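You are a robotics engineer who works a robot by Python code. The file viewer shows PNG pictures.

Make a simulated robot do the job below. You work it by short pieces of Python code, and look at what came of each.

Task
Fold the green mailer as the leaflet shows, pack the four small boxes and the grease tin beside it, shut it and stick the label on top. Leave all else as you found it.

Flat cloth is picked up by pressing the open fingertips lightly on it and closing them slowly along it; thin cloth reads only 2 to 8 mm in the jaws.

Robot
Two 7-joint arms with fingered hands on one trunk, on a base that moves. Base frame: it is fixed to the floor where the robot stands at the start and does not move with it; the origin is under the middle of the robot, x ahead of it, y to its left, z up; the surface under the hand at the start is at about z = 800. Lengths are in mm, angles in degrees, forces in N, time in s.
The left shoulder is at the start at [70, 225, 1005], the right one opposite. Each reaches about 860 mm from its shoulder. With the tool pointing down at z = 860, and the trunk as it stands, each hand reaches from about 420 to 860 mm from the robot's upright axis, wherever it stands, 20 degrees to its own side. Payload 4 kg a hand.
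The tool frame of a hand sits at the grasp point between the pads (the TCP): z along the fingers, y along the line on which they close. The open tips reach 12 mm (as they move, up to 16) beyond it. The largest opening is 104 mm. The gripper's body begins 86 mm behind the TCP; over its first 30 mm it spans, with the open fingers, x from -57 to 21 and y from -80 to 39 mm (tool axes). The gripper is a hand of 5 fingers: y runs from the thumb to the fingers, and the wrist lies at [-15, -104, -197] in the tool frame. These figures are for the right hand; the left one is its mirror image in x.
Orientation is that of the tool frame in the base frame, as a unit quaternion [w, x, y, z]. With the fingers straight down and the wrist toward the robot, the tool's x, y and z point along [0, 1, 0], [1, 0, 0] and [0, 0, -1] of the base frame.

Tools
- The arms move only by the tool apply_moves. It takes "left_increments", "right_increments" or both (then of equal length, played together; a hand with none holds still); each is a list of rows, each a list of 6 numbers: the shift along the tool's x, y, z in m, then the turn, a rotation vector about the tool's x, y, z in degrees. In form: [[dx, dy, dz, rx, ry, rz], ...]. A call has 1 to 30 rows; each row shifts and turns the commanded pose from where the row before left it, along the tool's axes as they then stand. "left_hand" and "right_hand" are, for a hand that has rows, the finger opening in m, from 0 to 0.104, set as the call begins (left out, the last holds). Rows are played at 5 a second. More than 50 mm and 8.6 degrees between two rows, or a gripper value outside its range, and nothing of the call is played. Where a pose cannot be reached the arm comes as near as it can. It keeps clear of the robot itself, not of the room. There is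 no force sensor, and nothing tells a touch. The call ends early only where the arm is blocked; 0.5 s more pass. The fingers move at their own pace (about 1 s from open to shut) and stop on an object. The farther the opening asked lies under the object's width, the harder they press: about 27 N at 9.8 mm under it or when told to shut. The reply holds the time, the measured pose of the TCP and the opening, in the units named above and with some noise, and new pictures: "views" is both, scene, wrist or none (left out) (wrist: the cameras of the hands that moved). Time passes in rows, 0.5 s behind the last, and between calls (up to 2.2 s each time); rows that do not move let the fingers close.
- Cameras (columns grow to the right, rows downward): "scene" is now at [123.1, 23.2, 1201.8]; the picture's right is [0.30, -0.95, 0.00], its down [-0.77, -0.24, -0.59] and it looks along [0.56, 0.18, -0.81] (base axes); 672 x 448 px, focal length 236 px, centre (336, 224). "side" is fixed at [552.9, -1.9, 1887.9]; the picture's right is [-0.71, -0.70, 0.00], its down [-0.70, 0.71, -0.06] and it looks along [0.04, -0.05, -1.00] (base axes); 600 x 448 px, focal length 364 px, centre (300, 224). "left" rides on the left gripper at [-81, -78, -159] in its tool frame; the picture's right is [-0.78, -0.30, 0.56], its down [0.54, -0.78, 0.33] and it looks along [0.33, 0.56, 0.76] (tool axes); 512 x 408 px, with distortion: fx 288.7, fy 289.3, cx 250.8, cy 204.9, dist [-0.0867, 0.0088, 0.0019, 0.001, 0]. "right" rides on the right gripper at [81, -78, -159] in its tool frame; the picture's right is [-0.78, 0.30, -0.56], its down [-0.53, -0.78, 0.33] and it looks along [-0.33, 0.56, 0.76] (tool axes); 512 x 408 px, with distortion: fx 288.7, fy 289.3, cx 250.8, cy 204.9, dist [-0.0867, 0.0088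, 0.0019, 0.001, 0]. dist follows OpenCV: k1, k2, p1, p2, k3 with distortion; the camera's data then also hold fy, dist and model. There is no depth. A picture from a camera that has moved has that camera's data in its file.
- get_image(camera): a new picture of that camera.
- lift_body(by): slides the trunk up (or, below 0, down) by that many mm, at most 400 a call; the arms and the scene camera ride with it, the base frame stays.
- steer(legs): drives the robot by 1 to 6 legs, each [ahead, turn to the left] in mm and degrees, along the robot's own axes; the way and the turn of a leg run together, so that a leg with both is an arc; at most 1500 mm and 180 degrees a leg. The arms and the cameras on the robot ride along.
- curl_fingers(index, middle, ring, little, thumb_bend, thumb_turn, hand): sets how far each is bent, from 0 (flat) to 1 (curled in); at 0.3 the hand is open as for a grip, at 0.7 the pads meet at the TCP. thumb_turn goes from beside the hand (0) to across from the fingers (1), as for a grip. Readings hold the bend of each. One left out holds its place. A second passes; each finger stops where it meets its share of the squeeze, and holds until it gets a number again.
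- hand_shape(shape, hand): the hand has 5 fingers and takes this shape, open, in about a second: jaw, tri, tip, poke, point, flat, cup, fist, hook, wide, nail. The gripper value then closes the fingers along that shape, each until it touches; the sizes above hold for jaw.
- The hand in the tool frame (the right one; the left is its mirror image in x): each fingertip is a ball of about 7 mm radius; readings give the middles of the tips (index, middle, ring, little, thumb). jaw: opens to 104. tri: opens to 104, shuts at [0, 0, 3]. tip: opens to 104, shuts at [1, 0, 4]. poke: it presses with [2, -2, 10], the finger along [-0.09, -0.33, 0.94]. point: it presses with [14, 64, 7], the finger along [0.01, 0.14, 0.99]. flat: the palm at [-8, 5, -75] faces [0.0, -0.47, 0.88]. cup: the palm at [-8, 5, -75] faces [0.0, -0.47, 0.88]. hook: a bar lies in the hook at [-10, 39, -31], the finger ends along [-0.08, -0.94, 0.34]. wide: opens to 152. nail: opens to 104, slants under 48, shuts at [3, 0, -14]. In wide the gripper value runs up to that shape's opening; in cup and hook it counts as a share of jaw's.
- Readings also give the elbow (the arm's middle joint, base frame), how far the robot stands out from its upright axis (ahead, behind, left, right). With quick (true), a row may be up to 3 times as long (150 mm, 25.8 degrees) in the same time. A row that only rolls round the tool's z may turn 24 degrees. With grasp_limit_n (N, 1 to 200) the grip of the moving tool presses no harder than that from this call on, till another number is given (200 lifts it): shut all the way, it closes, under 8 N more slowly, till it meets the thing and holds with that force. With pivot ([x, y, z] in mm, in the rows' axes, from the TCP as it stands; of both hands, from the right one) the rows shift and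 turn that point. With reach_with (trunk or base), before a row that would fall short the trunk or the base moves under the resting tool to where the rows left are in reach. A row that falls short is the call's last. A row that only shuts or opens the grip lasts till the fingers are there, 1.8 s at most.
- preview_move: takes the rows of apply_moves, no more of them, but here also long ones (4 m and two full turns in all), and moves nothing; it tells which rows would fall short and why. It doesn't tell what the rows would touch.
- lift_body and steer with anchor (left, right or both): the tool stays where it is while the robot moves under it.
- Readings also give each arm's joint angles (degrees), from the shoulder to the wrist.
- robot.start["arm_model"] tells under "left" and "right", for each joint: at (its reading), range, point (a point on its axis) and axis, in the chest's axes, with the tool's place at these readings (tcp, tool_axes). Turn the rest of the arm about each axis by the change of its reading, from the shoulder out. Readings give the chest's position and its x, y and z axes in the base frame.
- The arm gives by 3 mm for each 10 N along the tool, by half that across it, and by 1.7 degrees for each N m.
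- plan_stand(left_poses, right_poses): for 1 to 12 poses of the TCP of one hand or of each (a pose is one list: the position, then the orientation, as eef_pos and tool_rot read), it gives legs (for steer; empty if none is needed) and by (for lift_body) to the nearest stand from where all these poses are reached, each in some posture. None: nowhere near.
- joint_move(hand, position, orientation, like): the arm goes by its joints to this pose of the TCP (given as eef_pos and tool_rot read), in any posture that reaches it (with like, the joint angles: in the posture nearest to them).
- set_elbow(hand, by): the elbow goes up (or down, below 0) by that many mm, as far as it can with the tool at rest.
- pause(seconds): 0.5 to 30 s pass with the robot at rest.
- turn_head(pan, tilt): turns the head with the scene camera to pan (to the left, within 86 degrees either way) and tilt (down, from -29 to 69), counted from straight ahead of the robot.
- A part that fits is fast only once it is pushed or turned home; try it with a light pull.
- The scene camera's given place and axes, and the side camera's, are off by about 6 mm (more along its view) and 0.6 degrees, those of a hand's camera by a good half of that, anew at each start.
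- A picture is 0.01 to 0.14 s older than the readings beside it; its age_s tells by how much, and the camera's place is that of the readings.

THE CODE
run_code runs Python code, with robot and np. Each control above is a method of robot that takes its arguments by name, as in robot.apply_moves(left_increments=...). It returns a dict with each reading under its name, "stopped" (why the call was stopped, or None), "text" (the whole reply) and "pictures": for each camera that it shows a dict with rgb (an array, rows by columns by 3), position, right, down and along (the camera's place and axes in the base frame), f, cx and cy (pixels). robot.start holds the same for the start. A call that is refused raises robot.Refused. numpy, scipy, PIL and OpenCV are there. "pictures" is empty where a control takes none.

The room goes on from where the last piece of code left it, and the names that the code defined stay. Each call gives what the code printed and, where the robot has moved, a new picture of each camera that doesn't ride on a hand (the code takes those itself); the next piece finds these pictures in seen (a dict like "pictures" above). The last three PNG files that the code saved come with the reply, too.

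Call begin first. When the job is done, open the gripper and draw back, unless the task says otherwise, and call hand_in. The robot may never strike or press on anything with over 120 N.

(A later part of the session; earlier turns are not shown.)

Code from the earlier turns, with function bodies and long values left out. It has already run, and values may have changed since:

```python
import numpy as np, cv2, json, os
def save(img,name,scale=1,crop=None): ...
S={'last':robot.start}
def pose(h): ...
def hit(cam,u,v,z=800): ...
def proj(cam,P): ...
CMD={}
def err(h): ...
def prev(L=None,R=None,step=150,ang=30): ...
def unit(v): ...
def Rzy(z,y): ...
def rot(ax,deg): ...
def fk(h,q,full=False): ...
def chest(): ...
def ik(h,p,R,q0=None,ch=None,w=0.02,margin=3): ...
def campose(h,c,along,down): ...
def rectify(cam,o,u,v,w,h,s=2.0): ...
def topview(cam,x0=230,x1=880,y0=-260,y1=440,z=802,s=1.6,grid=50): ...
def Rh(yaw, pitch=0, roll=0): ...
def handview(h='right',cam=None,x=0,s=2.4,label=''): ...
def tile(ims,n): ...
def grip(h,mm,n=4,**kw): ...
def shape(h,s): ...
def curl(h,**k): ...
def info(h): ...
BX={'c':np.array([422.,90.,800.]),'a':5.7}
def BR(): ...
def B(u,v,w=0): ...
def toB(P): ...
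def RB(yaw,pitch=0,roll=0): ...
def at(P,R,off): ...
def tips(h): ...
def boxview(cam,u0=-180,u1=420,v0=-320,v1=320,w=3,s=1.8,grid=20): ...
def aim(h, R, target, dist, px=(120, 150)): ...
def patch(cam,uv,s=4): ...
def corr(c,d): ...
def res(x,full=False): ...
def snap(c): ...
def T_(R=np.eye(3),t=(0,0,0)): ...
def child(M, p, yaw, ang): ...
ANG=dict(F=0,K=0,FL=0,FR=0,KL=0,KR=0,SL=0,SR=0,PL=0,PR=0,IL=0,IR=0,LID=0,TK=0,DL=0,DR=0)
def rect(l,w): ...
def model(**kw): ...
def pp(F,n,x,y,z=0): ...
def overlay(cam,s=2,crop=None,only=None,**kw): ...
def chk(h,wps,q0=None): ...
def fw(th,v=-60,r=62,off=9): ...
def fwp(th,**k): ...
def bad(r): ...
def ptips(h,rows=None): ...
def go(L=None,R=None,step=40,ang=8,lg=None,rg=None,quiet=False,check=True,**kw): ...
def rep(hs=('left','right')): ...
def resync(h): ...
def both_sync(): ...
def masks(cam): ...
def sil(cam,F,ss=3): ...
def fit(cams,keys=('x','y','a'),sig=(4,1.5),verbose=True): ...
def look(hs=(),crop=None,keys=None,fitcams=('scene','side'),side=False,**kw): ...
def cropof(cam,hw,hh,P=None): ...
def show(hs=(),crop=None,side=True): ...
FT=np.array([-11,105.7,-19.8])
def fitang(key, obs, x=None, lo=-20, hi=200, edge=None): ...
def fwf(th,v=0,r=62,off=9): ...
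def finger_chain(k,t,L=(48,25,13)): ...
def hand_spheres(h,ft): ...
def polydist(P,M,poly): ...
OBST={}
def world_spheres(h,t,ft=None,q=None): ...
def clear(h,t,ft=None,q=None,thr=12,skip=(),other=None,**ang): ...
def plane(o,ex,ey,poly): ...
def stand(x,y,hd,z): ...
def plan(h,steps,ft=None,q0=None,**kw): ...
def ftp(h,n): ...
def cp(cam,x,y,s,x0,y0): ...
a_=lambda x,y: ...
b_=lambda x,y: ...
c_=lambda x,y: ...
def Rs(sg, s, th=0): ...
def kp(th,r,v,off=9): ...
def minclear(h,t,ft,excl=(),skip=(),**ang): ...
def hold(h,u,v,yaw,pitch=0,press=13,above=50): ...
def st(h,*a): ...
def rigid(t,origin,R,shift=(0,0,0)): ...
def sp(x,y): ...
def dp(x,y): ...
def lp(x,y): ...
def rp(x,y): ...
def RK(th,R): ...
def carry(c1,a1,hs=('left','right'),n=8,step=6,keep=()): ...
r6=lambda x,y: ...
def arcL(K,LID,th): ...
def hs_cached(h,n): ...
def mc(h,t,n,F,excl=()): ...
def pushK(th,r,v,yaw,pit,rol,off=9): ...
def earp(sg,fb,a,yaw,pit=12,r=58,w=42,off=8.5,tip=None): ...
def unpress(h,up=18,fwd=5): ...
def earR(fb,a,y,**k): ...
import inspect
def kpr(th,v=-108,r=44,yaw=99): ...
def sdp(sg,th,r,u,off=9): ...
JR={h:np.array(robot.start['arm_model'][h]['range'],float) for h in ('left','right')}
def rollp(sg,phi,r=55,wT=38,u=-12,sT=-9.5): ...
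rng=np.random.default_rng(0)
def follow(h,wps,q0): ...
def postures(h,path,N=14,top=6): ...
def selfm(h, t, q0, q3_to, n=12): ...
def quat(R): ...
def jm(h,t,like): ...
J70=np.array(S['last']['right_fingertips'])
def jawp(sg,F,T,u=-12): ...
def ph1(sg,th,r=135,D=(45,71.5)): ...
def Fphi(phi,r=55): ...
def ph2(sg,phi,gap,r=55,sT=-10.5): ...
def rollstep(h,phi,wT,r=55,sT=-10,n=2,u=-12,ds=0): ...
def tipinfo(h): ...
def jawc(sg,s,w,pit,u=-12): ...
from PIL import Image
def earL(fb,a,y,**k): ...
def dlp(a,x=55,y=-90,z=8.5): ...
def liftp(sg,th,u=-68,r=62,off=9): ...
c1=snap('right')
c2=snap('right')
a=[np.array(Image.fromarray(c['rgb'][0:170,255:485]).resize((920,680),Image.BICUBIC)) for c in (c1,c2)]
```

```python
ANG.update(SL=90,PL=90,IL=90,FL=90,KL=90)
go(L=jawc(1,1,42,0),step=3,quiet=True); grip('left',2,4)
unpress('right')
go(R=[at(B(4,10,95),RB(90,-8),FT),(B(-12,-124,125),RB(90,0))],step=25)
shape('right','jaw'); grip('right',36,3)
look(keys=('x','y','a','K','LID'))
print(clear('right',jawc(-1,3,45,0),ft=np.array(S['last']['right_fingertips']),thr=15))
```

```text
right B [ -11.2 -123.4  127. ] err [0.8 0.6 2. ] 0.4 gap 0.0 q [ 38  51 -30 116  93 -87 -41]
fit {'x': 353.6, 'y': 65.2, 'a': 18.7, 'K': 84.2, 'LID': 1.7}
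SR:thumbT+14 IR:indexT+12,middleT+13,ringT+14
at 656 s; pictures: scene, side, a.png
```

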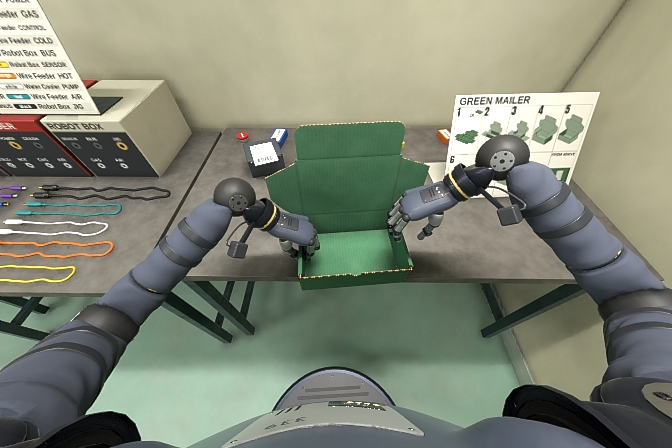

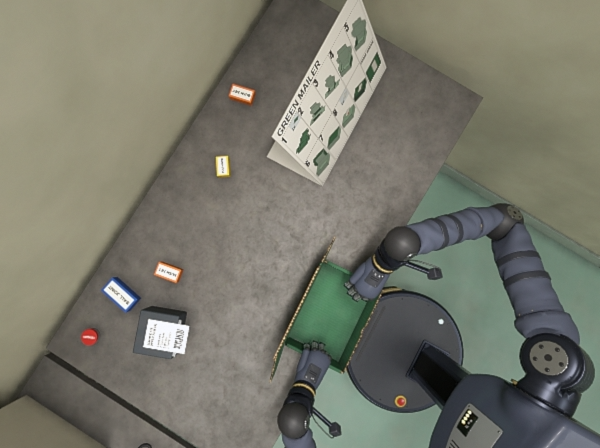

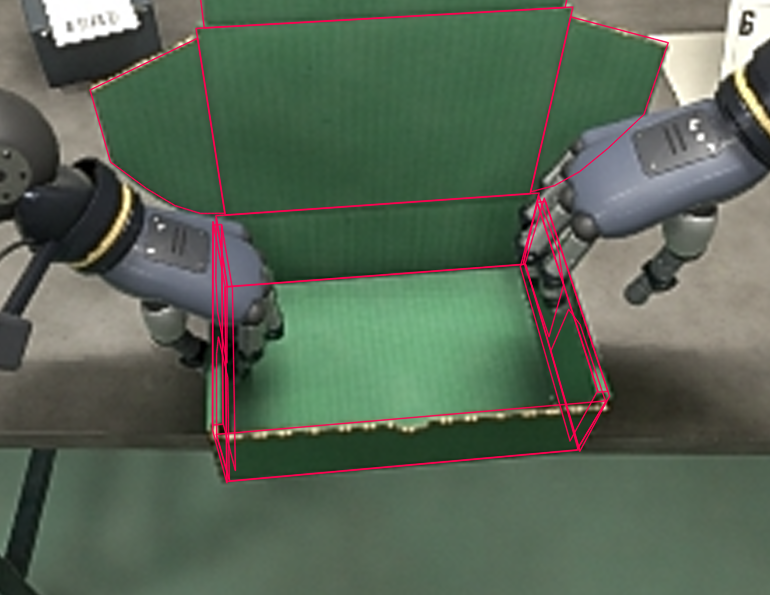

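```python
nT=np.array([0.973,0.231,0]); tT=np.array([-0.231,0.973,0])
def TT(d,t,z=800): return nT*(295.3+d)+tT*t+np.array([0,0,z])
def toT(P): P=np.array(P,float); return np.array([P[...,0]*nT[0]+P[...,1]*nT[1]-295.3,P[...,0]*tT[0]+P[...,1]*tT[1],P[...,2]]).T
go(R=[jawc(-1,3,110,0),jawc(-1,3,42,0)],step=15); grip('right',2,4); tipinfo('right')
c1=TT(125,-20)
carry(c1,13.4,n=8,step=8)
tipinfo('right'); tipinfo('left')
grip('left',34,3); grip('right',34,3)
look(keys=('x','y','a','K','LID'))
print(toT(BX['c']))
```

```text
right B [ -11.9 -125.3   45.6] err [ 0.1 -1.3  0.1] 0.1 gap 35.6 q [ 33  47 -34 106  88 -83 -54]
1.7 idx 10.2 43.4 mid 10.6 43.1 th -8.5 43.3 [-1.3 -0.3  1.5] 0.5
left B [ 57.7 116.7  46.4] err [-1.1 -0.4  0.9] 0.5 gap 1.4 q [ 45  24 -43  90  77 -86 -51]
right B [  36.6 -130.    45. ] err [-0.9 -0.3 -0.5] 0.4 gap 1.5 q [ 38  43 -35  97  85 -83 -54]
1.5 idx 9.6 41.2 mid 11.0 41.2 th -8.5 41.3 [-0.8 -0.3 -0.5] 0.4
1.4 idx 11.1 42.5 mid 12.2 41.9 th -6.2 44.2 [-1.1 -0.5  0.9] 0.5
fit {'x': 425.6, 'y': 78.4, 'a': 8.0, 'K': 85.4, 'LID': 1.3}
[136.88 -22.04 800.  ]
at 668 s; pictures: scene, side, a.png
```

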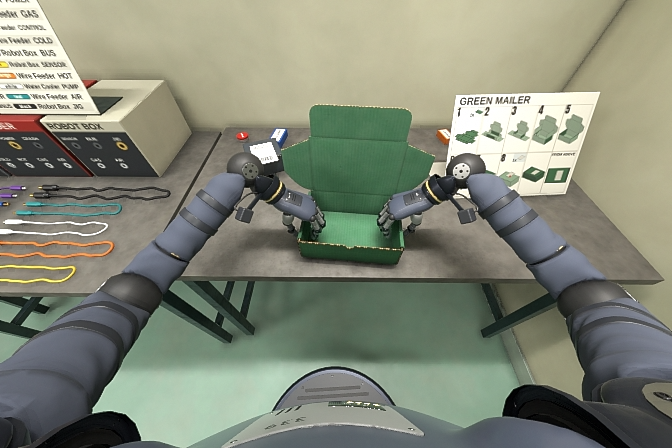

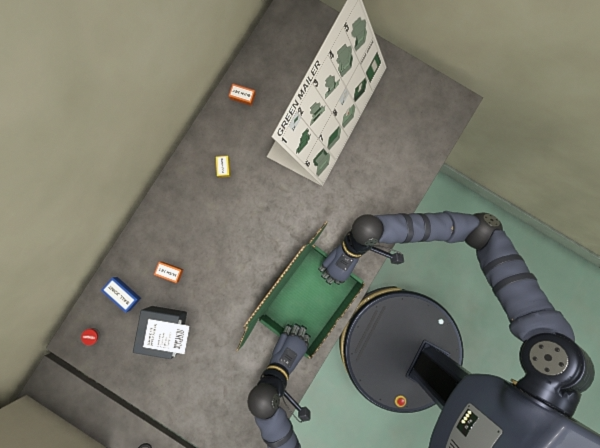

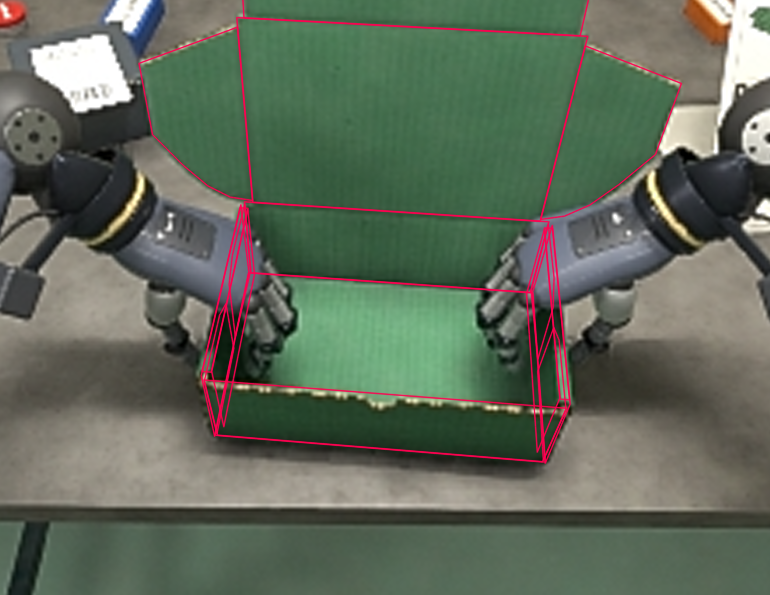

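```python
go(L=(CMD['left'][0]+np.array([0,0,90.]),CMD['left'][1]),R=(CMD['right'][0]+np.array([0,0,90.]),CMD['right'][1]),step=20,quiet=True)
go(L=(B(-50,215,190),RB(-60,5)),R=(B(-50,-215,190),RB(60,5)),step=30)
look(keys=('x','y','a','K','LID'))
cs=S['im']['side']
def crops(cam,cs_,half=28,s=8,name='c.png'):
    ims=[np.array(Image.fromarray(cam['rgb']).crop((x-half,y-half,x+half,y+half)).resize((2*half*s,2*half*s),Image.BICUBIC)) for x,y in cs_]
    while len(ims)%3: ims.append(np.zeros_like(ims[0]))
    Image.fromarray(np.vstack([np.hstack(ims[i:i+3]) for i in range(0,len(ims),3)])).save(name)
CEN=[(242,93),(222,166),(169,272),(121,294),(90,337),(162,334)]
crops(cs,CEN,half=30,s=8)
```

```text
left B [-51.2 214.8 188.8] err [-1.2 -0.2 -1.2] 0.2 gap 33.3 q [ 47  39 -26 109  80 -89 -20]
right B [ -48.8 -216.4  191.7] err [ 1.2 -1.4  1.7] 0.3 gap 35.0 q [ 24  69  -9 121  92 -72 -15]
fit {'x': 425.3, 'y': 78.8, 'a': 7.9, 'K': 85.8, 'LID': 0.7}
at 671 s; pictures: scene, side, a.png, c.png
```

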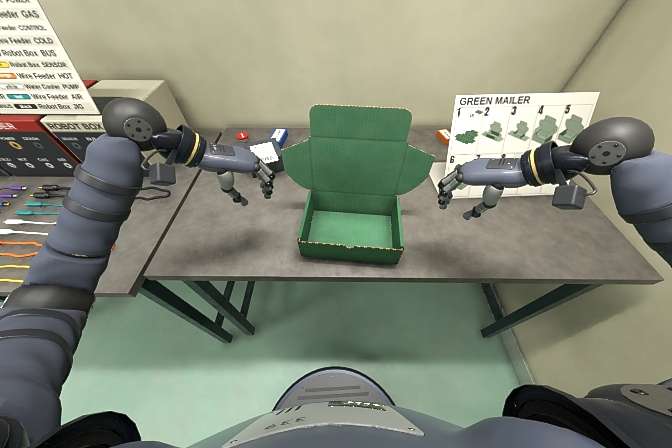

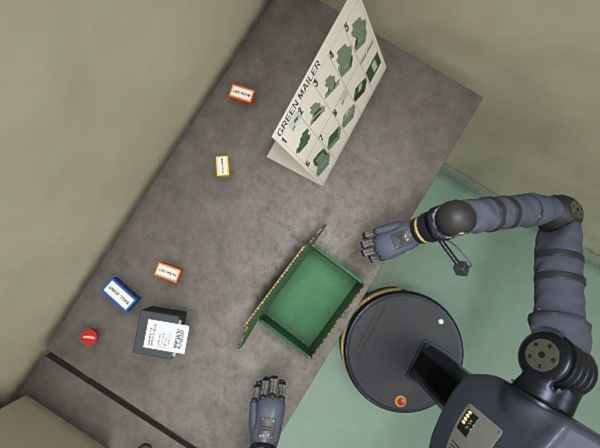

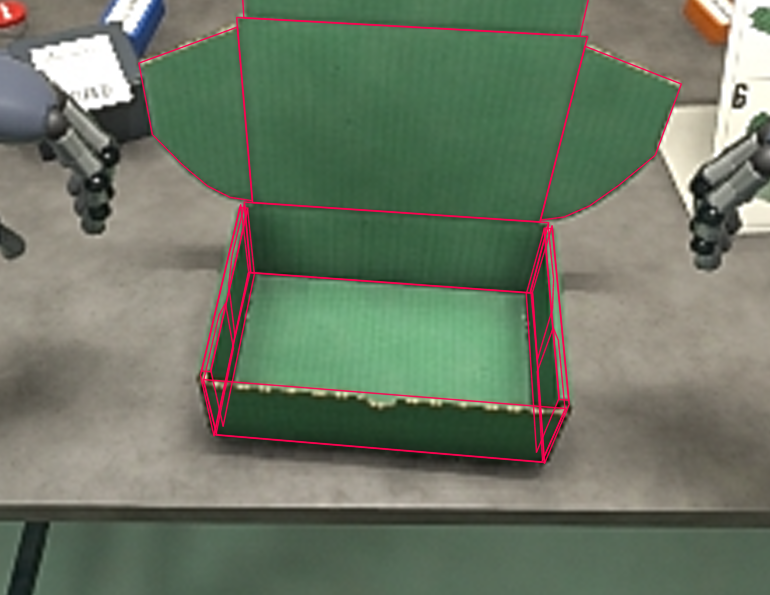

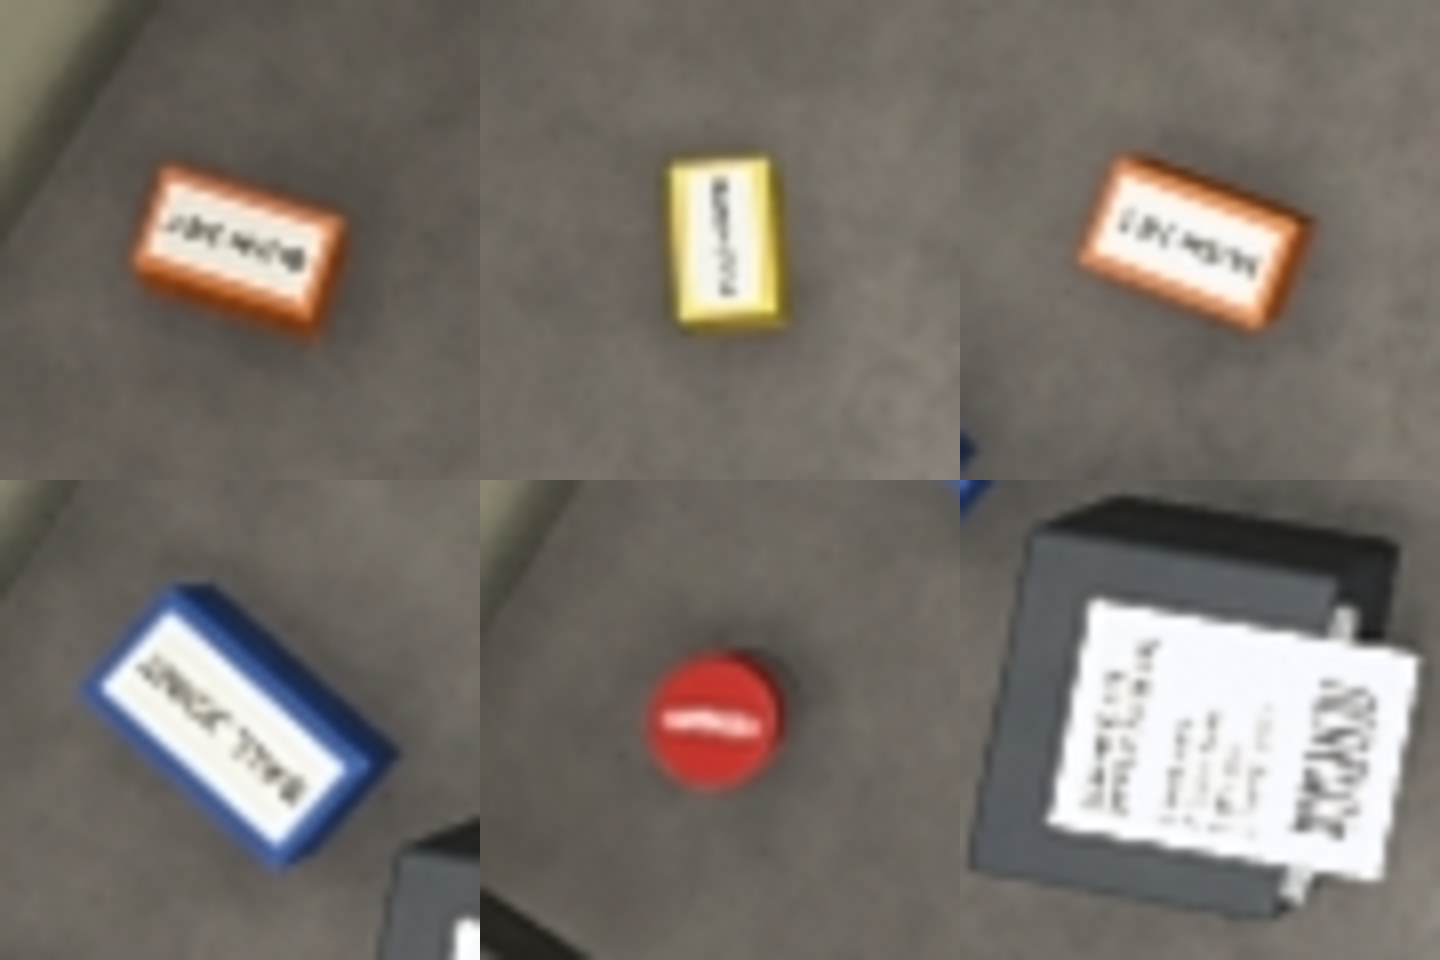

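```python
def cpx(i,X,Y,half=30,s=8):
    x,y=CEN[i]; X-= (i%3)*2*half*s; Y-=(i//3)*2*half*s
    return (x-half+X/s-0.5,y-half+Y/s-0.5)
tops={'ofar':(0,[(165,163),(348,213),(320,315),(135,265)],2,(318,345)),
 'yel':(1,[(668,160),(770,157),(780,320),(678,323)],2,(790,335)),
 'onear':(2,[(1120,157),(1300,222),(1262,330),(1080,262)],1,(1318,215)),
 'blue':(3,[(172,588),(372,770),(280,868),(82,688)],1,(398,755))}
IT={}
for k,(i,cn,j,bt) in tops.items():
    b=hit(cs,*cpx(i,*bt),800)
    hs=np.arange(10,60); e=[np.linalg.norm((hit(cs,*cpx(i,*cn[j]),800+h)-b)[:2]) for h in hs]; H=hs[np.argmin(e)]
    P=np.array([hit(cs,*cpx(i,*c),800+H) for c in cn]); e1=(P[1]-P[0]+P[2]-P[3])/2; e2=(P[2]-P[1]+P[3]-P[0])/2
    if np.linalg.norm(e1)<np.linalg.norm(e2): e1,e2=e2,e1
    IT[k]=dict(c=P.mean(0)[:2],L=np.linalg.norm(e1),W=np.linalg.norm(e2),H=float(H),a=np.degrees(np.arctan2(e1[1],e1[0]))%180)
    print(k,{a:np.round(b,1) for a,b in IT[k].items()},round(min(e),1),toT(P.mean(0)).round())
p=hit(cs,*cpx(4,712,725),820); print(p,toT(p),np.linalg.norm(hit(cs,*cpx(4,647,725),820)-hit(cs,*cpx(4,777,725),820)))
IT['tin']=dict(c=p[:2],L=48,W=48,H=20,a=0)
print(type(OBST), OBST if not isinstance(OBST,dict) else {k:v for k,v in OBST.items()})
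print(stand(0,0,0,1100))
```

```text
ofar {'c': array([1002.7, -211.5]), 'L': np.float64(72.0), 'W': np.float64(40.7), 'H': np.float64(26.0), 'a': np.float64(29.2)} 4.3 [ 631. -437.  826.]
yel {'c': array([886.5, -13.4]), 'L': np.float64(61.5), 'W': np.float64(37.9), 'H': np.float64(25.0), 'a': np.float64(138.9)} 1.3 [ 564. -218.  825.]
onear {'c': array([776.8, 320.5]), 'L': np.float64(71.0), 'W': np.float64(41.0), 'H': np.float64(21.0), 'a': np.float64(24.7)} 1.3 [535. 132. 821.]
blue {'c': array([829.5, 464.8]), 'L': np.float64(98.9), 'W': np.float64(47.9), 'H': np.float64(23.0), 'a': np.float64(3.4)} 2.3 [619. 261. 823.]
[804.03 611.9  820.  ] [628.37 409.64 820.  ] 47.0283509611458
<class 'dict'> {'table': (array([[  0.23,   0.97,  -0.  , 204.  ],
       [ -0.97,   0.23,   0.  , 419.  ],
       [  0.  ,   0.  ,   1.  , 799.  ],
       [  0.  ,   0.  ,   0.  ,   1.  ]]), [(-320, 0), (1180, 0), (1180, 715), (-320, 715)]), 'leaflet': (array([[   0.27,    0.47,   -0.84,  638.  ],
       [  -0.96,    0.13,   -0.24, -188.  ],
       [   0.  ,    0.88,    0.48,  800.  ],
       [   0.  ,    0.  ,    0.  ,    1.  ]]), [(0, 0), (415, 0), (415, 303), (0, 303)]), 'leafbase': (array([[   0.27,    0.96,   -0.  ,  638.  ],
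       [  -0.96,    0.27,    0.  , -188.  ],
       [   0.  ,    0.  ,    1.  ,  802.  ],
       [   0.  ,    0.  ,    0.  ,    1.  ]]), [(0, 0), (415, 0), (415, 186), (0, 186)]), 'prTop': (array([[ -0.58,   0.81,  -0.  , 656.21],
       [  0.81,   0.58,  -0.  , 367.15],
       [  0.  ,  -0.01,  -1.  , 871.07],
       [  0.  ,   0.  ,   0.  ,   1.  ]]), [(0, -25), (120, -25), (120, 108), (0, 108)]), 'prFront': (array([[ -0.58,   0.  ,   0.81, 656.35],
       [  0.81,   0.  ,   0.58, 367.54],
       [  0.  ,   1.  ,  -0.  , 800.77],
       [  0.  ,   0.  ,   0.  ,   1.  ]]), [(0, 0), (120, 0), (120, 90), (0, 90)]), 'prSide': (array([[  0.8 ,   0.  ,   0.59, 656.35],
       [  0.59,   0.  ,  -0.8 , 367.54],
       [ -0.01,   1.  ,   0.  , 800.77],
       [  0.  ,   0.  ,   0.  ,   1.  ]]), [(0, 0), (108, 0), (108, 90), (0, 90)])}
(array([   0.,    0., 1100.]), array([[1., 0., 0.],
       [0., 1., 0.],
       [0., 0., 1.]]))
at 671 s; pictures: none, as the robot has not moved
```

```python
import time
q=np.array(S['last']['left_joint angles'])
ws=world_spheres('left',pose('left'),None,q); print(type(ws),len(ws)); 
try:
    for s in ws: print(s[0] if isinstance(s[0],str) else '',np.round(s[1],0) if not isinstance(s[1],str) else s[1],s[2:] ) 
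except Exception as e: print(e, ws[0])
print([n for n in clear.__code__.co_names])
t0=time.time(); ik('left',*pose('left'),q+10); print(time.time()-t0)
t0=time.time(); clear('left',pose('left'),q=q); print(time.time()-t0)
print({k:v for k,v in S['last'].items() if 'stands' in k or 'out' in k})
print(list(S['last'].keys()))
```

```text
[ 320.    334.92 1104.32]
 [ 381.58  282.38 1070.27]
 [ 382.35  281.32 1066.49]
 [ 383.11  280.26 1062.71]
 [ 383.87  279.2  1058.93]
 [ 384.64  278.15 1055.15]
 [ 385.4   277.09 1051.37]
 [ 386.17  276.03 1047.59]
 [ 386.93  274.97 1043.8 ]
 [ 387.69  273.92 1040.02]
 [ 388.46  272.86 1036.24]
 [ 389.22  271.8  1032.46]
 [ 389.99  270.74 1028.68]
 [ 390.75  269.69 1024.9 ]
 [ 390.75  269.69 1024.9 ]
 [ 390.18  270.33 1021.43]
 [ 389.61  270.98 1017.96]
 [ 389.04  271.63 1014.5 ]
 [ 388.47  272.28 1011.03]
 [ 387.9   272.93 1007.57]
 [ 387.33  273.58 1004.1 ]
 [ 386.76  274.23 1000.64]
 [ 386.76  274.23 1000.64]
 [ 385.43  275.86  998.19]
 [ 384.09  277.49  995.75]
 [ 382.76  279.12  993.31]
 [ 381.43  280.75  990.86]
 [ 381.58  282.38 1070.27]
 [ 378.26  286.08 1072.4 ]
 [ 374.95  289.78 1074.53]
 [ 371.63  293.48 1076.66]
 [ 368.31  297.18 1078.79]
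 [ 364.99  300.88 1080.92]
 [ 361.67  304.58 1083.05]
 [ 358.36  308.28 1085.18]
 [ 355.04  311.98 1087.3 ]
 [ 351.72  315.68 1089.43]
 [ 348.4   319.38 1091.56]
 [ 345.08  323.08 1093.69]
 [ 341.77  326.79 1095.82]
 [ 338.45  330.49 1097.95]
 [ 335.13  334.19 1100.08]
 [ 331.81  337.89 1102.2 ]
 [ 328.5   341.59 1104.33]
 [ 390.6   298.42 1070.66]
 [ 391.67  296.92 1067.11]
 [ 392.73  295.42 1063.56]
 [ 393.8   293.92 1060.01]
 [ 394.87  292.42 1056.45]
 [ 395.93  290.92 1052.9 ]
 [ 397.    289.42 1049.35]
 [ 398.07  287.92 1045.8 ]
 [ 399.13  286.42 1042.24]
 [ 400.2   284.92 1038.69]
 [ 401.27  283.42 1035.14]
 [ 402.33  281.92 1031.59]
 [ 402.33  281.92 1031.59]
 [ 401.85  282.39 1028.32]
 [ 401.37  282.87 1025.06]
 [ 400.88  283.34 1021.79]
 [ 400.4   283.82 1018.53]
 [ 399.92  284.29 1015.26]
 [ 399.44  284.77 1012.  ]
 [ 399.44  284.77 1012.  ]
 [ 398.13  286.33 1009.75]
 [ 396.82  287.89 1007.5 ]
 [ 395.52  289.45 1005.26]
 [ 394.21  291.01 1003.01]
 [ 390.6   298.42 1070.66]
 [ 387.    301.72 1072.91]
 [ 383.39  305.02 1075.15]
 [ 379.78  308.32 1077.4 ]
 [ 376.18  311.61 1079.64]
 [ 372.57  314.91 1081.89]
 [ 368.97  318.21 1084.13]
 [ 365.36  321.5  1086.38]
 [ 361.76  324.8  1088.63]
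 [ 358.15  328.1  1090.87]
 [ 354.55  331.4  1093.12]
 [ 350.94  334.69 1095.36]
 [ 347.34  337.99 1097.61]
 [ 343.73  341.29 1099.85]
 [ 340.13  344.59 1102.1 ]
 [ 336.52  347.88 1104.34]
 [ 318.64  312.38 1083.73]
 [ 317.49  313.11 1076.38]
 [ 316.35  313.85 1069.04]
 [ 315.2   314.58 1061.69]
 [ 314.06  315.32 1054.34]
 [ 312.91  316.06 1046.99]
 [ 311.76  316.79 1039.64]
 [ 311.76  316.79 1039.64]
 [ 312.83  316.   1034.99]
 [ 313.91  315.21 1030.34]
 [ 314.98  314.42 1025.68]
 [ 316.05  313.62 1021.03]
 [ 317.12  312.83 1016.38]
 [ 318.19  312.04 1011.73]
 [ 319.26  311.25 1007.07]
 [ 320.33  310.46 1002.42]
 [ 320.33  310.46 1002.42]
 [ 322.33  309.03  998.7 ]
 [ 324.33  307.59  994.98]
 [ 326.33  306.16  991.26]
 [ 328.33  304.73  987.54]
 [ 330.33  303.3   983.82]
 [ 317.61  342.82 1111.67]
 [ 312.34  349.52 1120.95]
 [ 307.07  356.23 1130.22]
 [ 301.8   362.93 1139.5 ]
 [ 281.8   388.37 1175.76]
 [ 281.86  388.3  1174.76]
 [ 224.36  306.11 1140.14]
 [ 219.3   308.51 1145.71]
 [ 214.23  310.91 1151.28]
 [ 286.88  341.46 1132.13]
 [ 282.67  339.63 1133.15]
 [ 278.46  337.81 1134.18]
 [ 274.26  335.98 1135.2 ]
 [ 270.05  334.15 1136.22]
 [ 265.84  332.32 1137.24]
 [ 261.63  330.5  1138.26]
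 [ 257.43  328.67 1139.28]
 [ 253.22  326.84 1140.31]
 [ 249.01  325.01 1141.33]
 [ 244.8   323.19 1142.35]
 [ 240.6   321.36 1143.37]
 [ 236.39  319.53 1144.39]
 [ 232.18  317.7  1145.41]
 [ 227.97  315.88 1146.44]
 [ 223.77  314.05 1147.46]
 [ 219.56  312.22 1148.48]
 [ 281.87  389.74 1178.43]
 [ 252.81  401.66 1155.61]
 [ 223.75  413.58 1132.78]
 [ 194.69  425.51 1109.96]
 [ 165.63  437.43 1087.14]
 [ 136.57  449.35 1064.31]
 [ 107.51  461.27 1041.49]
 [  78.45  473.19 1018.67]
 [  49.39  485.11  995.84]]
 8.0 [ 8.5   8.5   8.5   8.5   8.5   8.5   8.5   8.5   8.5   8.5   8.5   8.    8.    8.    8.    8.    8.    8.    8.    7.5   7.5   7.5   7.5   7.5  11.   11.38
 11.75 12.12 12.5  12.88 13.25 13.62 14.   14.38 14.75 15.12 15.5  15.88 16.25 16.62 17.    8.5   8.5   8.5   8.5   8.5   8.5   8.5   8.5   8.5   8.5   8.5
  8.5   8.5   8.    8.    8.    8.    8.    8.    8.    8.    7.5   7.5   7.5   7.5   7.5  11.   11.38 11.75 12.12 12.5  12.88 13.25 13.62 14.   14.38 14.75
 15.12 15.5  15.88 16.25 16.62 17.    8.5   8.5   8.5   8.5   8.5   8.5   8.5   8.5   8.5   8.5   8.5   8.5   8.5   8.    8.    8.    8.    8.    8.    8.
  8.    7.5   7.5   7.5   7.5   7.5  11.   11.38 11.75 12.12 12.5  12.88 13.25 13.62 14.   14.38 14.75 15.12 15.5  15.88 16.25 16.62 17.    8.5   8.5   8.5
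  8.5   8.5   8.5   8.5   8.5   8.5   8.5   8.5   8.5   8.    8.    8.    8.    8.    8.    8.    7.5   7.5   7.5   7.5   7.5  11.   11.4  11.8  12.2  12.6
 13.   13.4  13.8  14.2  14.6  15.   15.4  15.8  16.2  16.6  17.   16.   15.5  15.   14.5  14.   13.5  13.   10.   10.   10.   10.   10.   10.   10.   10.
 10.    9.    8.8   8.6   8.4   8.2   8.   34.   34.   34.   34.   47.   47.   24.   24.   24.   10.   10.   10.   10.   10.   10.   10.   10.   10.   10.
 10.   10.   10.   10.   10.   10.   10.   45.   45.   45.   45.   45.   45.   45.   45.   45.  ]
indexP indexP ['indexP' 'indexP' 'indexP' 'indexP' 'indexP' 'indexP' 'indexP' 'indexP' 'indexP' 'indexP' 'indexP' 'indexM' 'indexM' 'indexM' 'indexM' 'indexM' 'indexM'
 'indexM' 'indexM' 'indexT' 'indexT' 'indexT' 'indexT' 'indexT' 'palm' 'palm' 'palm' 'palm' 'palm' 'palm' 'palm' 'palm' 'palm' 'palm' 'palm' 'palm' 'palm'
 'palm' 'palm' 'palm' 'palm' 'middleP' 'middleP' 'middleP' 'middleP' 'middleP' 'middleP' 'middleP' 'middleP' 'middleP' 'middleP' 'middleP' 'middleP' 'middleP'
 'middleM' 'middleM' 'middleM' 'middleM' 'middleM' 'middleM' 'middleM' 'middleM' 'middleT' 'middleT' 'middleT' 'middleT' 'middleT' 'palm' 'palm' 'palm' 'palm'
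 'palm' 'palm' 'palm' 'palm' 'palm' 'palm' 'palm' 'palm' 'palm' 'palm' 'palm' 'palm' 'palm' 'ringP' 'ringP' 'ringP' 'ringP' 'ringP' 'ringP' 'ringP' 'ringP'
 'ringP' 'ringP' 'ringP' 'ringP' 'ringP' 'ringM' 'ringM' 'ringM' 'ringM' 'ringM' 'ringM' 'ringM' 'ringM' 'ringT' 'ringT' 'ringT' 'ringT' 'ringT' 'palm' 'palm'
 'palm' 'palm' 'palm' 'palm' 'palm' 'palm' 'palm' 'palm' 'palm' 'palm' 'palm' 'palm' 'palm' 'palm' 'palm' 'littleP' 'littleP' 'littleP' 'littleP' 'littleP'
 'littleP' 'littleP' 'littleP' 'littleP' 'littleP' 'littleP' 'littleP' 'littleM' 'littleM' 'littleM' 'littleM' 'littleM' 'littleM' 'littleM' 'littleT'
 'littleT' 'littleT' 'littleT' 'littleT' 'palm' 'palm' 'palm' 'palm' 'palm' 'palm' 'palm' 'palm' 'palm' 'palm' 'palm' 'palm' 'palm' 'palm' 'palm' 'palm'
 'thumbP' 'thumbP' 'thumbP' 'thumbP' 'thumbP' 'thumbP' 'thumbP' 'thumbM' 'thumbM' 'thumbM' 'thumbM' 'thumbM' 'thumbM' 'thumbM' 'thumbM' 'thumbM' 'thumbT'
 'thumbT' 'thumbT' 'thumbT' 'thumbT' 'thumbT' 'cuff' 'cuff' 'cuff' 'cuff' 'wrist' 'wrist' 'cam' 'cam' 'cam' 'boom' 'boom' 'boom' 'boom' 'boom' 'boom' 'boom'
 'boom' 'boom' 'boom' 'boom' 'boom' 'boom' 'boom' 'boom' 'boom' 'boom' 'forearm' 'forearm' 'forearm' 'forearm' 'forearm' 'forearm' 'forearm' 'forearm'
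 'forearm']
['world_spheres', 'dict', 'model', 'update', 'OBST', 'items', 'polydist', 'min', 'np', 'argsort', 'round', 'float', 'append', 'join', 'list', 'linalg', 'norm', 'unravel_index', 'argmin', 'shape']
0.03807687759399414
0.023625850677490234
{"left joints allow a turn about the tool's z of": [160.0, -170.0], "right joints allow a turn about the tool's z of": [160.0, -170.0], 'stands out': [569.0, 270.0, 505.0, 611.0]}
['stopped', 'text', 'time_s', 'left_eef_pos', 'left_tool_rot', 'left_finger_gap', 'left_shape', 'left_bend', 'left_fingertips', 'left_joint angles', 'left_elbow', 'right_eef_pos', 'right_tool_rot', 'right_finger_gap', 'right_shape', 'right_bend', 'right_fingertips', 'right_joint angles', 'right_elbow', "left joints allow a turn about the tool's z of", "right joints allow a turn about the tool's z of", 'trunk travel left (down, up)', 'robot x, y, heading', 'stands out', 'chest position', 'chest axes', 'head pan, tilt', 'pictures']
at 671 s; pictures: none, as the robot has not moved
```

```python
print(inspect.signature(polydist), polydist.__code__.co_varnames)
o=fk('left',q,full=True); print(len(o)); [print(np.round(x,1) if not isinstance(x,list) else np.round(np.array(x),1)) for x in o]
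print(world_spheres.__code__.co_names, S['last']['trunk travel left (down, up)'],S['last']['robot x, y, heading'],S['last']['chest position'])
am=robot.start['arm_model']['left']; print(am['point'],am['axis'])
```

```text
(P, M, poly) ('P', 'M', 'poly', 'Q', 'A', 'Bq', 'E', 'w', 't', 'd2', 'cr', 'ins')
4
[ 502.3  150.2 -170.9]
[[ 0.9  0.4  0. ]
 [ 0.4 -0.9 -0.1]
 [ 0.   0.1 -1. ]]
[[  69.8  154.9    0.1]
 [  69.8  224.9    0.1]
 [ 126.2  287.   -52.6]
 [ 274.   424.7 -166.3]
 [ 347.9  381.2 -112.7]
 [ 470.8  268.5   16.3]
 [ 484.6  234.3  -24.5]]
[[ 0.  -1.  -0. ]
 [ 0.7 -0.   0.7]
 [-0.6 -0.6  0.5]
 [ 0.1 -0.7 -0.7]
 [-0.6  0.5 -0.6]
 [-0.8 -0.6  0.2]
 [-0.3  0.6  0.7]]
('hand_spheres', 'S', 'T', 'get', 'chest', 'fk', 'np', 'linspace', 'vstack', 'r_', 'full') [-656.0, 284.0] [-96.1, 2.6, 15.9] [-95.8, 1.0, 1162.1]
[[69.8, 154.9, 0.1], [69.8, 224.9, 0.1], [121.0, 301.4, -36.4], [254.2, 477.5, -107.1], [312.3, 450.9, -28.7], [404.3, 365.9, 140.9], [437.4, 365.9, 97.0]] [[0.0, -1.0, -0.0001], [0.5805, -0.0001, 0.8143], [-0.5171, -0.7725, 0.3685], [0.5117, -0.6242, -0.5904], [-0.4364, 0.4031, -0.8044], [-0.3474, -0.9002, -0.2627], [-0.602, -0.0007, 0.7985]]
at 671 s; pictures: none, as the robot has not moved
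```

```python
aT=np.degrees(np.arctan2(nT[1],nT[0]))
def jawft(h,g):
    a=J70.copy(); a[:4,1]+=(g-70)/2; a[4,1]-=(g-70)/2
    if h=='left': a[:,0]*=-1
    return a
def minclr(h,t,ft,q,skip=('table',),M=None):
    C,Rr,N=world_spheres(h,t,ft,q)
    if q is not None:
        cp_,cR=S['ch'] if S.get('ch') is not None else chest()
        pts=fk(h,q,full=True)[2]; ua=cp_+np.linspace(pts[1],pts[3],8)@cR.T
        C=np.vstack([C,ua]); Rr=np.r_[Rr,np.full(8,58.)]; N=np.r_[N,['upper']*8]
    D=dict(model() if M is None else M); D.update(OBST); best=(1e9,'')
    for k,(F,poly) in D.items():
        if k in skip: continue
        d=polydist(C,F,poly)-Rr; i=np.argmin(d)
        if d[i]<best[0]: best=(float(d[i]),k+':'+N[i])
    return best
print(chest())
def gpose(k,yaw,pit=0,roll=0,up=0,z=15):
    it=IT[k]; return (np.array([it['c'][0],it['c'][1],800+z+up]),Rh(yaw,pit,roll))
def search(h,t,ft,N=60,dr=(-300,-245),tr=(-300,200),hr=(-50,20),zr=(1050,1280),seeds=None,top=6):
    M=model(); res=[]
    for i in range(N):
        d,tt,hd,z=[rng.uniform(*r) for r in (dr,tr,hr,zr)]
        p=TT(d,tt); S['ch']=stand(p[0],p[1],aT+hd,z)
        wr=t[0]+t[1]@np.array([15 if h=='left' else -15,-104,-197]); sh=S['ch'][0]+S['ch'][1]@np.array([70,225 if h=='left' else -225,0])
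        if not 330<np.linalg.norm(wr-sh)<600: continue
        for q0 in seeds or ([50,30,-30,60,90,-70,-50],[60,40,-70,60,110,-60,-60]):
            q,e1,e2=ik(h,*t,np.array(q0,float))
            if e1>1 or e2>1: continue
            c=minclr(h,t,ft,q,M=M); mg=np.min(np.minimum(q-JR[h][:,0],JR[h][:,1]-q))
            res.append((round(min(c[0],70)+min(mg,25)),round(c[0]),c[1],round(mg),[round(x) for x in (d,tt,hd,z)],q.round().astype(int).tolist()))
    S['ch']=None
    for r in sorted(res,key=lambda r:-r[0])[:top]: print(r)
t0=time.time()
for roll in (10,28):
    print('ofar left roll',roll); search('left',gpose('ofar',-61,0,roll),jawft('left',62),N=500,tr=(-450,-100),hr=(-75,-20))
print(time.time()-t0)
```

```text
(array([ -95.8,    1. , 1162.1]), array([[ 0.96, -0.28,  0.  ],
       [ 0.28,  0.96, -0.  ],
       [ 0.  ,  0.  ,  1.  ]]))
ofar left roll 10
ofar left roll 28
10.566941022872925
at 671 s; pictures: none, as the robot has not moved
```

```python
t=gpose('ofar',-61,0,28); h='left'
wr=t[0]+t[1]@np.array([15,-104,-197]); print(toT(wr))
for (d,tt,hd,z) in ((-245,-250,-60,1100),(-245,-300,-70,1150),(-220,-300,-45,1100)):
    p=TT(d,tt); S['ch']=stand(p[0],p[1],aT+hd,z); sh=S['ch'][0]+S['ch'][1]@np.array([70,225,0]); print(toT(sh),np.linalg.norm(wr-sh))
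    for q0 in ([50,30,-30,60,90,-70,-50],[60,40,-70,60,110,-60,-60]):
        q,e1,e2=ik(h,*t,np.array(q0,float)); print(q.round(),e1,e2)
S['ch']=None
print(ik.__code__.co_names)
```

```text
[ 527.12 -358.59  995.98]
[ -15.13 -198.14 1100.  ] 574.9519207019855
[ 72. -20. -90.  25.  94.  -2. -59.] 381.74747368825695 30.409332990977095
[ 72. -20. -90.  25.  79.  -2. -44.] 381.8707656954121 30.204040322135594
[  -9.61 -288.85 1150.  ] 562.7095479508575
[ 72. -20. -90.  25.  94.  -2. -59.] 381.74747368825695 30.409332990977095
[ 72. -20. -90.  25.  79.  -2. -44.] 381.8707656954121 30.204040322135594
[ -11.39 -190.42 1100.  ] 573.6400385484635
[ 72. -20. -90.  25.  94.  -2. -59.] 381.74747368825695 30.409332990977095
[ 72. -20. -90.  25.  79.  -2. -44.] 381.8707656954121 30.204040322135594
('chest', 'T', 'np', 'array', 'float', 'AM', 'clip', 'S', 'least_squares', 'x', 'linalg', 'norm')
at 671 s; pictures: none, as the robot has not moved
```

```python
def search(h,t,ft,N=60,dr=(-300,-245),tr=(-300,200),hr=(-50,20),zr=(1050,1280),seeds=None,top=5,dmax=600):
    M=model(); res=[]; cnt=0
    for i in range(N*30):
        d,tt,hd,z=[rng.uniform(*r) for r in (dr,tr,hr,zr)]
        p=TT(d,tt); S['ch']=stand(p[0],p[1],aT+hd,z)
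        wr=t[0]+t[1]@np.array([15 if h=='left' else -15,-104,-197]); sh=S['ch'][0]+S['ch'][1]@np.array([70,225 if h=='left' else -225,0])
        if not 330<np.linalg.norm(wr-sh)<dmax: continue
        cnt+=1
        if cnt>N: break
        for q0 in seeds or ([50,30,-30,60,90,-70,-50],[70,30,-80,60,110,-60,-60]):
            q,e1,e2=ik(h,*t,np.array(q0,float),ch=S['ch'])
            if e1>1 or e2>1: continue
            c=minclr(h,t,ft,q,M=M); mg=np.min(np.minimum(q-JR[h][:,0],JR[h][:,1]-q))
            res.append((round(min(c[0],70)+min(mg,25)),round(c[0]),c[1],round(mg),[round(x) for x in (d,tt,hd,z)],q.round().astype(int).tolist()))
    S['ch']=None
    for r in sorted(res,key=lambda r:-r[0])[:top]: print(r)
t0=time.time()
for roll in (15,28):
    print('ofar left roll',roll); search('left',gpose('ofar',-61,0,roll),jawft('left',62),N=60,tr=(-450,-100),hr=(-75,-20))
print('yel right'); search('right',gpose('yel',49,0,-20),jawft('right',60),N=50,tr=(-200,150),hr=(-10,50))
print('yel left'); search('left',gpose('yel',-41,0,20),jawft('left',82),N=50,tr=(-450,-100),hr=(-75,-10))
print(time.time()-t0)
```

```text
ofar left roll 15
(27, 2, 'DR:upper', 40, [-258, -295, -73, 1072], [68, 92, -85, 50, 124, -43, -61])
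(27, 2, 'leaflet:forearm', 47, [-248, -363, -58, 1110], [65, 77, -77, 50, 117, -43, -61])
(25, 0, 'leaflet:forearm', 38, [-248, -328, -65, 1140], [58, 81, -79, 49, 126, -38, -65])
(21, -4, 'leaflet:forearm', 48, [-246, -418, -55, 1079], [68, 80, -76, 52, 116, -48, -63])
(20, -5, 'leaflet:forearm', 44, [-248, -404, -59, 1081], [67, 84, -78, 53, 120, -46, -64])
ofar left roll 28
(19, -6, 'leaflet:forearm', 47, [-250, -292, -56, 1184], [62, 63, -83, 49, 96, -23, -46])
(18, -7, 'leaflet:forearm', 51, [-271, -295, -62, 1125], [65, 75, -82, 53, 101, -28, -49])
(15, -10, 'leaflet:forearm', 46, [-248, -321, -74, 1099], [66, 101, -93, 69, 112, -22, -51])
(15, -10, 'leaflet:forearm', 61, [-255, -407, -53, 1090], [67, 79, -80, 63, 101, -33, -53])
(14, -11, 'leaflet:forearm', 49, [-257, -244, -69, 1188], [55, 76, -85, 51, 109, -18, -48])
yel right
(66, 41, 'leaflet:forearm', 53, [-252, 72, 41, 1213], [54, 85, -94, 61, 107, -13, -29])
(63, 38, 'leaflet:forearm', 51, [-246, 99, 41, 1104], [64, 96, -87, 71, 97, -28, -27])
(60, 35, 'DR:forearm', 52, [-246, 140, 28, 1164], [62, 74, -84, 54, 101, -28, -39])
(59, 34, 'leaflet:forearm', 51, [-261, -2, 49, 1219], [52, 89, -96, 67, 77, -10, 8])
(57, 32, 'leaflet:forearm', 61, [-286, 42, 41, 1097], [67, 86, -83, 64, 88, -34, -20])
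yel left
(95, 79, 'leaflet:cam', 36, [-247, -333, -70, 1221], [35, 102, -111, 72, 77, 20, 19])
(92, 79, 'leaflet:cam', 22, [-277, -369, -73, 1254], [21, 89, -125, 50, 88, 40, 34])
(74, 62, 'TK:forearm', 12, [-253, -252, -63, 1250], [37, 91, -92, 72, 152, 2, -67])
(65, 40, 'TK:upper', 37, [-263, -143, -70, 1222], [63, 92, -110, 74, 51, -11, 36])
(64, 61, 'TK:upper', 3, [-249, -175, -69, 1250], [93, 93, -144, 75, 25, -8, 61])
18.258726596832275
at 671 s; pictures: none, as the robot has not moved
```

```python
cs=snap('side')
im=Image.fromarray(cs['rgb']).crop((320,260,600,448)).resize((1400,940),Image.BICUBIC)
from PIL import ImageDraw
dr=ImageDraw.Draw(im); x0,y0,hd=S['last']['robot x, y, heading']; Rb=rot([0,0,1],hd)
def P2(p): u,v=proj(cs,np.array([x0,y0,0])+Rb@np.array(p,float)); return ((u+0.5-320)*5,(v+0.5-260)*5)
for ah,col in ((0,'red'),(100,'cyan')):
    dr.line([P2((ah,0,z)) for z in range(200,1201,100)],fill=col,width=1)
    for z in range(200,1201,100): p=P2((ah,0,z)); dr.ellipse([p[0]-3,p[1]-3,p[0]+3,p[1]+3],fill=col); dr.text((p[0]+5,p[1]-12),str(z),fill=col)
dr.line([P2((270*np.cos(a),270*np.sin(a),200)) for a in np.linspace(0,2*np.pi,60)],fill='yellow')
im.save('c.png')
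```

```text
Traceback (most recent call last):
  File "code155", line 8, in <module>
    dr.line([P2((ah,0,z)) for z in range(200,1201,100)],fill=col,width=1)
             ~~^^^^^^^^^^
  File "code155", line 6, in P2
    def P2(p): u,v=proj(cs,np.array([x0,y0,0])+Rb@np.array(p,float)); return ((u+0.5-320)*5,(v+0.5-260)*5)
               ^^^
ValueError: not enough values to unpack (expected 2, got 1)
at 671 s; pictures: none, as the robot has not moved
```

```python
def P2(p): u,v=np.ravel(proj(cs,np.array([x0,y0,0])+Rb@np.array(p,float)))[:2]; return ((u+0.5-320)*5,(v+0.5-260)*5)
for ah,col in ((0,'red'),(100,'cyan')):
    dr.line([P2((ah,0,z)) for z in range(200,1201,100)],fill=col,width=1)
    for z in range(200,1201,100): p=P2((ah,0,z)); dr.ellipse([p[0]-3,p[1]-3,p[0]+3,p[1]+3],fill=col); dr.text((p[0]+5,p[1]-12),str(z),fill=col)
dr.line([P2((270*np.cos(a),270*np.sin(a),200)) for a in np.linspace(0,2*np.pi,60)],fill='yellow')
im.save('c.png')
```

```text
at 671 s; pictures: c.png
```

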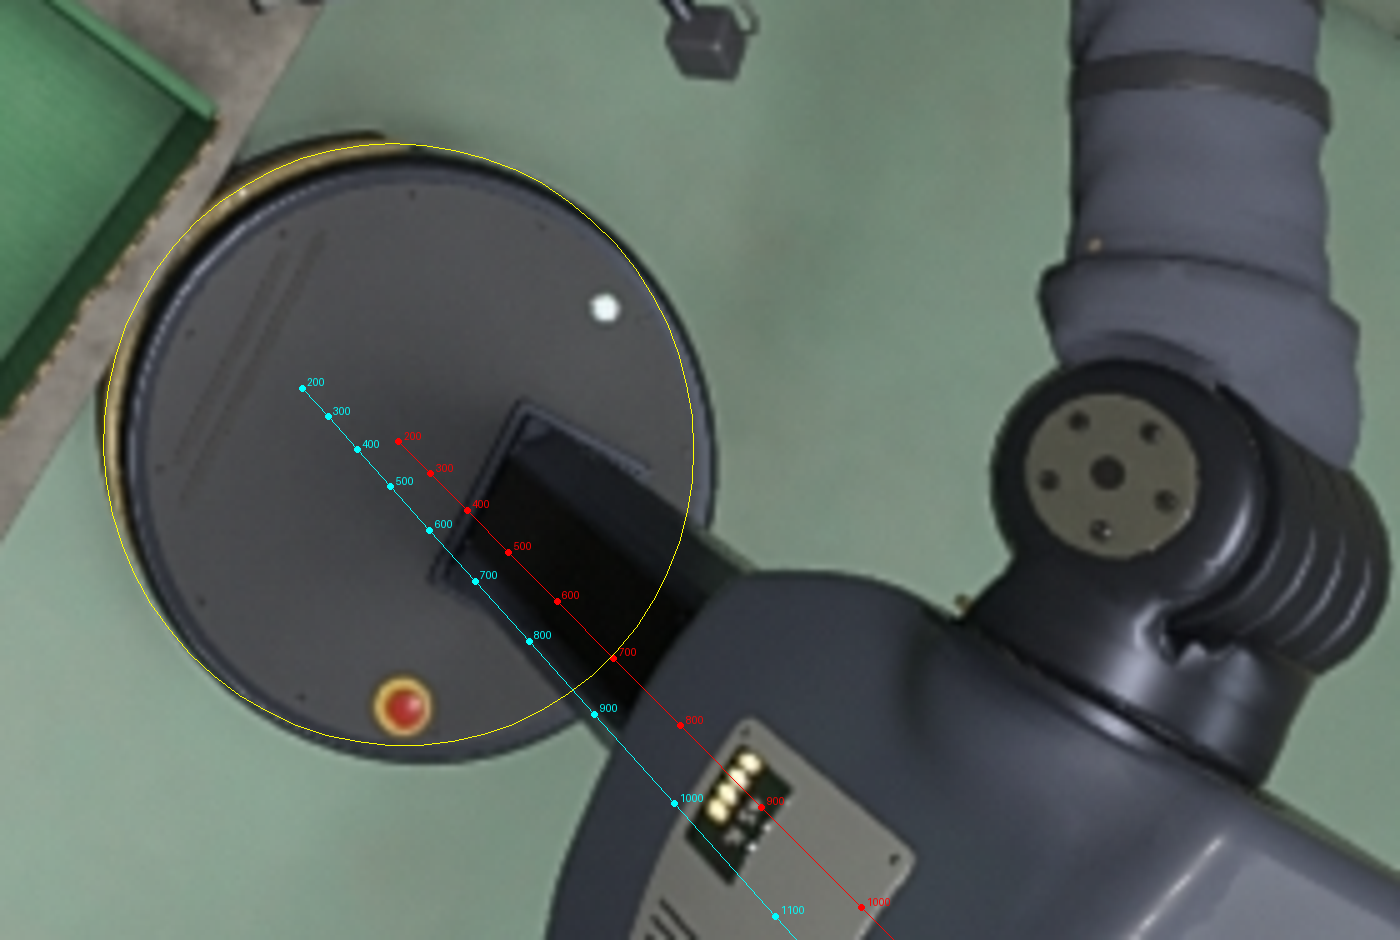

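```python
t0=time.time()
sd=([50,30,-30,60,90,-70,-50],[70,30,-80,60,110,-60,-60],[40,80,-90,70,120,-20,-40])
for yaw,roll in ((-61,0),(-61,15)):
    print('ofar left',yaw,roll); search('left',gpose('ofar',yaw,0,roll),jawft('left',62),N=60,dr=(-160,-135),tr=(-480,-120),hr=(-75,-20),zr=(1150,1330),seeds=sd)
print('ofar right'); search('right',gpose('ofar',29,0,0),jawft('right',90),N=40,dr=(-160,-135),tr=(-300,50),hr=(-20,50),zr=(1150,1330),seeds=sd)
print(time.time()-t0)
```

```text
ofar left -61 0
(92, 67, 'leaflet:forearm', 30, [-135, -274, -62, 1280], [40, 68, -71, 51, 134, -32, -63])
(92, 67, 'leaflet:forearm', 29, [-135, -274, -62, 1280], [42, 68, -73, 51, 135, -31, -63])
(86, 70, 'TK:upper', 16, [-136, -277, -69, 1226], [40, 84, -78, 63, 148, -28, -66])
(84, 72, 'TK:upper', 14, [-136, -277, -69, 1226], [47, 84, -86, 63, 150, -28, -67])
(81, 63, 'TK:upper', 18, [-148, -301, -67, 1213], [42, 84, -78, 62, 146, -32, -66])
ofar left -61 15
(75, 50, 'leaflet:forearm', 35, [-135, -212, -74, 1316], [30, 75, -77, 60, 129, -5, -52])
(75, 50, 'leaflet:forearm', 38, [-135, -212, -74, 1316], [28, 75, -75, 60, 126, -5, -50])
(75, 50, 'leaflet:forearm', 55, [-144, -263, -66, 1225], [56, 82, -92, 74, 97, -15, -25])
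(75, 50, 'leaflet:forearm', 61, [-144, -263, -66, 1225], [51, 82, -86, 74, 96, -15, -25])
(74, 49, 'leaflet:forearm', 54, [-135, -213, -67, 1318], [41, 67, -80, 56, 102, -11, -32])
ofar right
(10, -15, 'leaflet:forearm', 26, [-158, -190, 45, 1265], [46, 83, -96, 59, 138, -9, -25])
(9, -16, 'leaflet:forearm', 31, [-158, -190, 45, 1265], [40, 83, -89, 59, 133, -10, -22])
(8, -14, 'leaflet:forearm', 22, [-145, -169, 43, 1286], [31, 81, -81, 57, 142, -9, -33])
(8, -8, 'leaflet:forearm', 15, [-136, -191, 47, 1328], [6, 77, -56, 55, 149, -6, -42])
(5, -7, 'leaflet:forearm', 12, [-136, -191, 47, 1328], [7, 77, -58, 55, 152, -6, -44])
32.78134727478027
at 671 s; pictures: none, as the robot has not moved
```

```python
for nm,u,v,g,yaw,pit,roll in (('blue',8,-66,56,-90,0,10),('blue',8,-62,56,-90,0,10),('ofar',24,-4,49,-90,0,8),('ofar',30,-4,49,-90,0,15),('onear',24,56,49,-90,0,10),('onear',24,58,49,-90,-8,10),('yel',-40,-4,69,-90,0,0),('yel',-40,-4,69,-90,0,10),('tin',-38,58,55,-90,-8,0),('tin',-36,60,55,-120,-8,0)):
    t=(B(u,v,17),RB(yaw,pit,roll)); q,e1,e2=ik('left',*t,np.array([45,24,-50,95,70,-85,-45.]))
    print(nm,u,v,pit,roll,q.round().astype(int),round(e1,1),clear('left',t,ft=jawft('left',g),q=q,thr=12,skip=('table','floor','FL','FR','KL','KR','SL','SR')))
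```

```text
blue 8 -66 0 10 [ 54   3 -64  74  67 -65 -45] 0.1 PR:ringP+6,littleP+6,middleP+10 IR:ringP-5,ringM-4,littleP-2
blue 8 -62 0 10 [ 53   3 -62  74  65 -67 -46] 0.0 PR:ringP+10,littleP+10 IR:ringP-1,ringM+0,littleP+2
ofar 24 -4 0 8 [ 51   6 -52  73  66 -73 -54] 0.0 
ofar 30 -4 0 15 [ 49   8 -53  78  62 -69 -54] 0.0 K:littleT+12
onear 24 56 0 10 [ 48  14 -50  79  69 -74 -58] 0.0 PL:thumbP+8 IL:thumbP+5,thumbM+8
onear 24 58 -8 10 [ 51  13 -54  79  63 -77 -52] 0.0 IL:thumbP+11
yel -40 -4 0 0 [ 46  10 -53  84  68 -79 -45] 0.0 
yel -40 -4 0 10 [ 43  13 -54  92  61 -74 -45] 0.0 
tin -38 58 -8 0 [ 49  15 -53  86  68 -85 -45] 0.0 PL:thumbP+11 IL:thumbP+10,thumbM+11,thumbT+12
tin -36 60 -8 0 [ 54  10 -56  74  77 -95 -75] 0.0 F:indexP+11,indexM+12 PL:thumbP+11 IL:thumbP+10
at 671 s; pictures: none, as the robot has not moved
```

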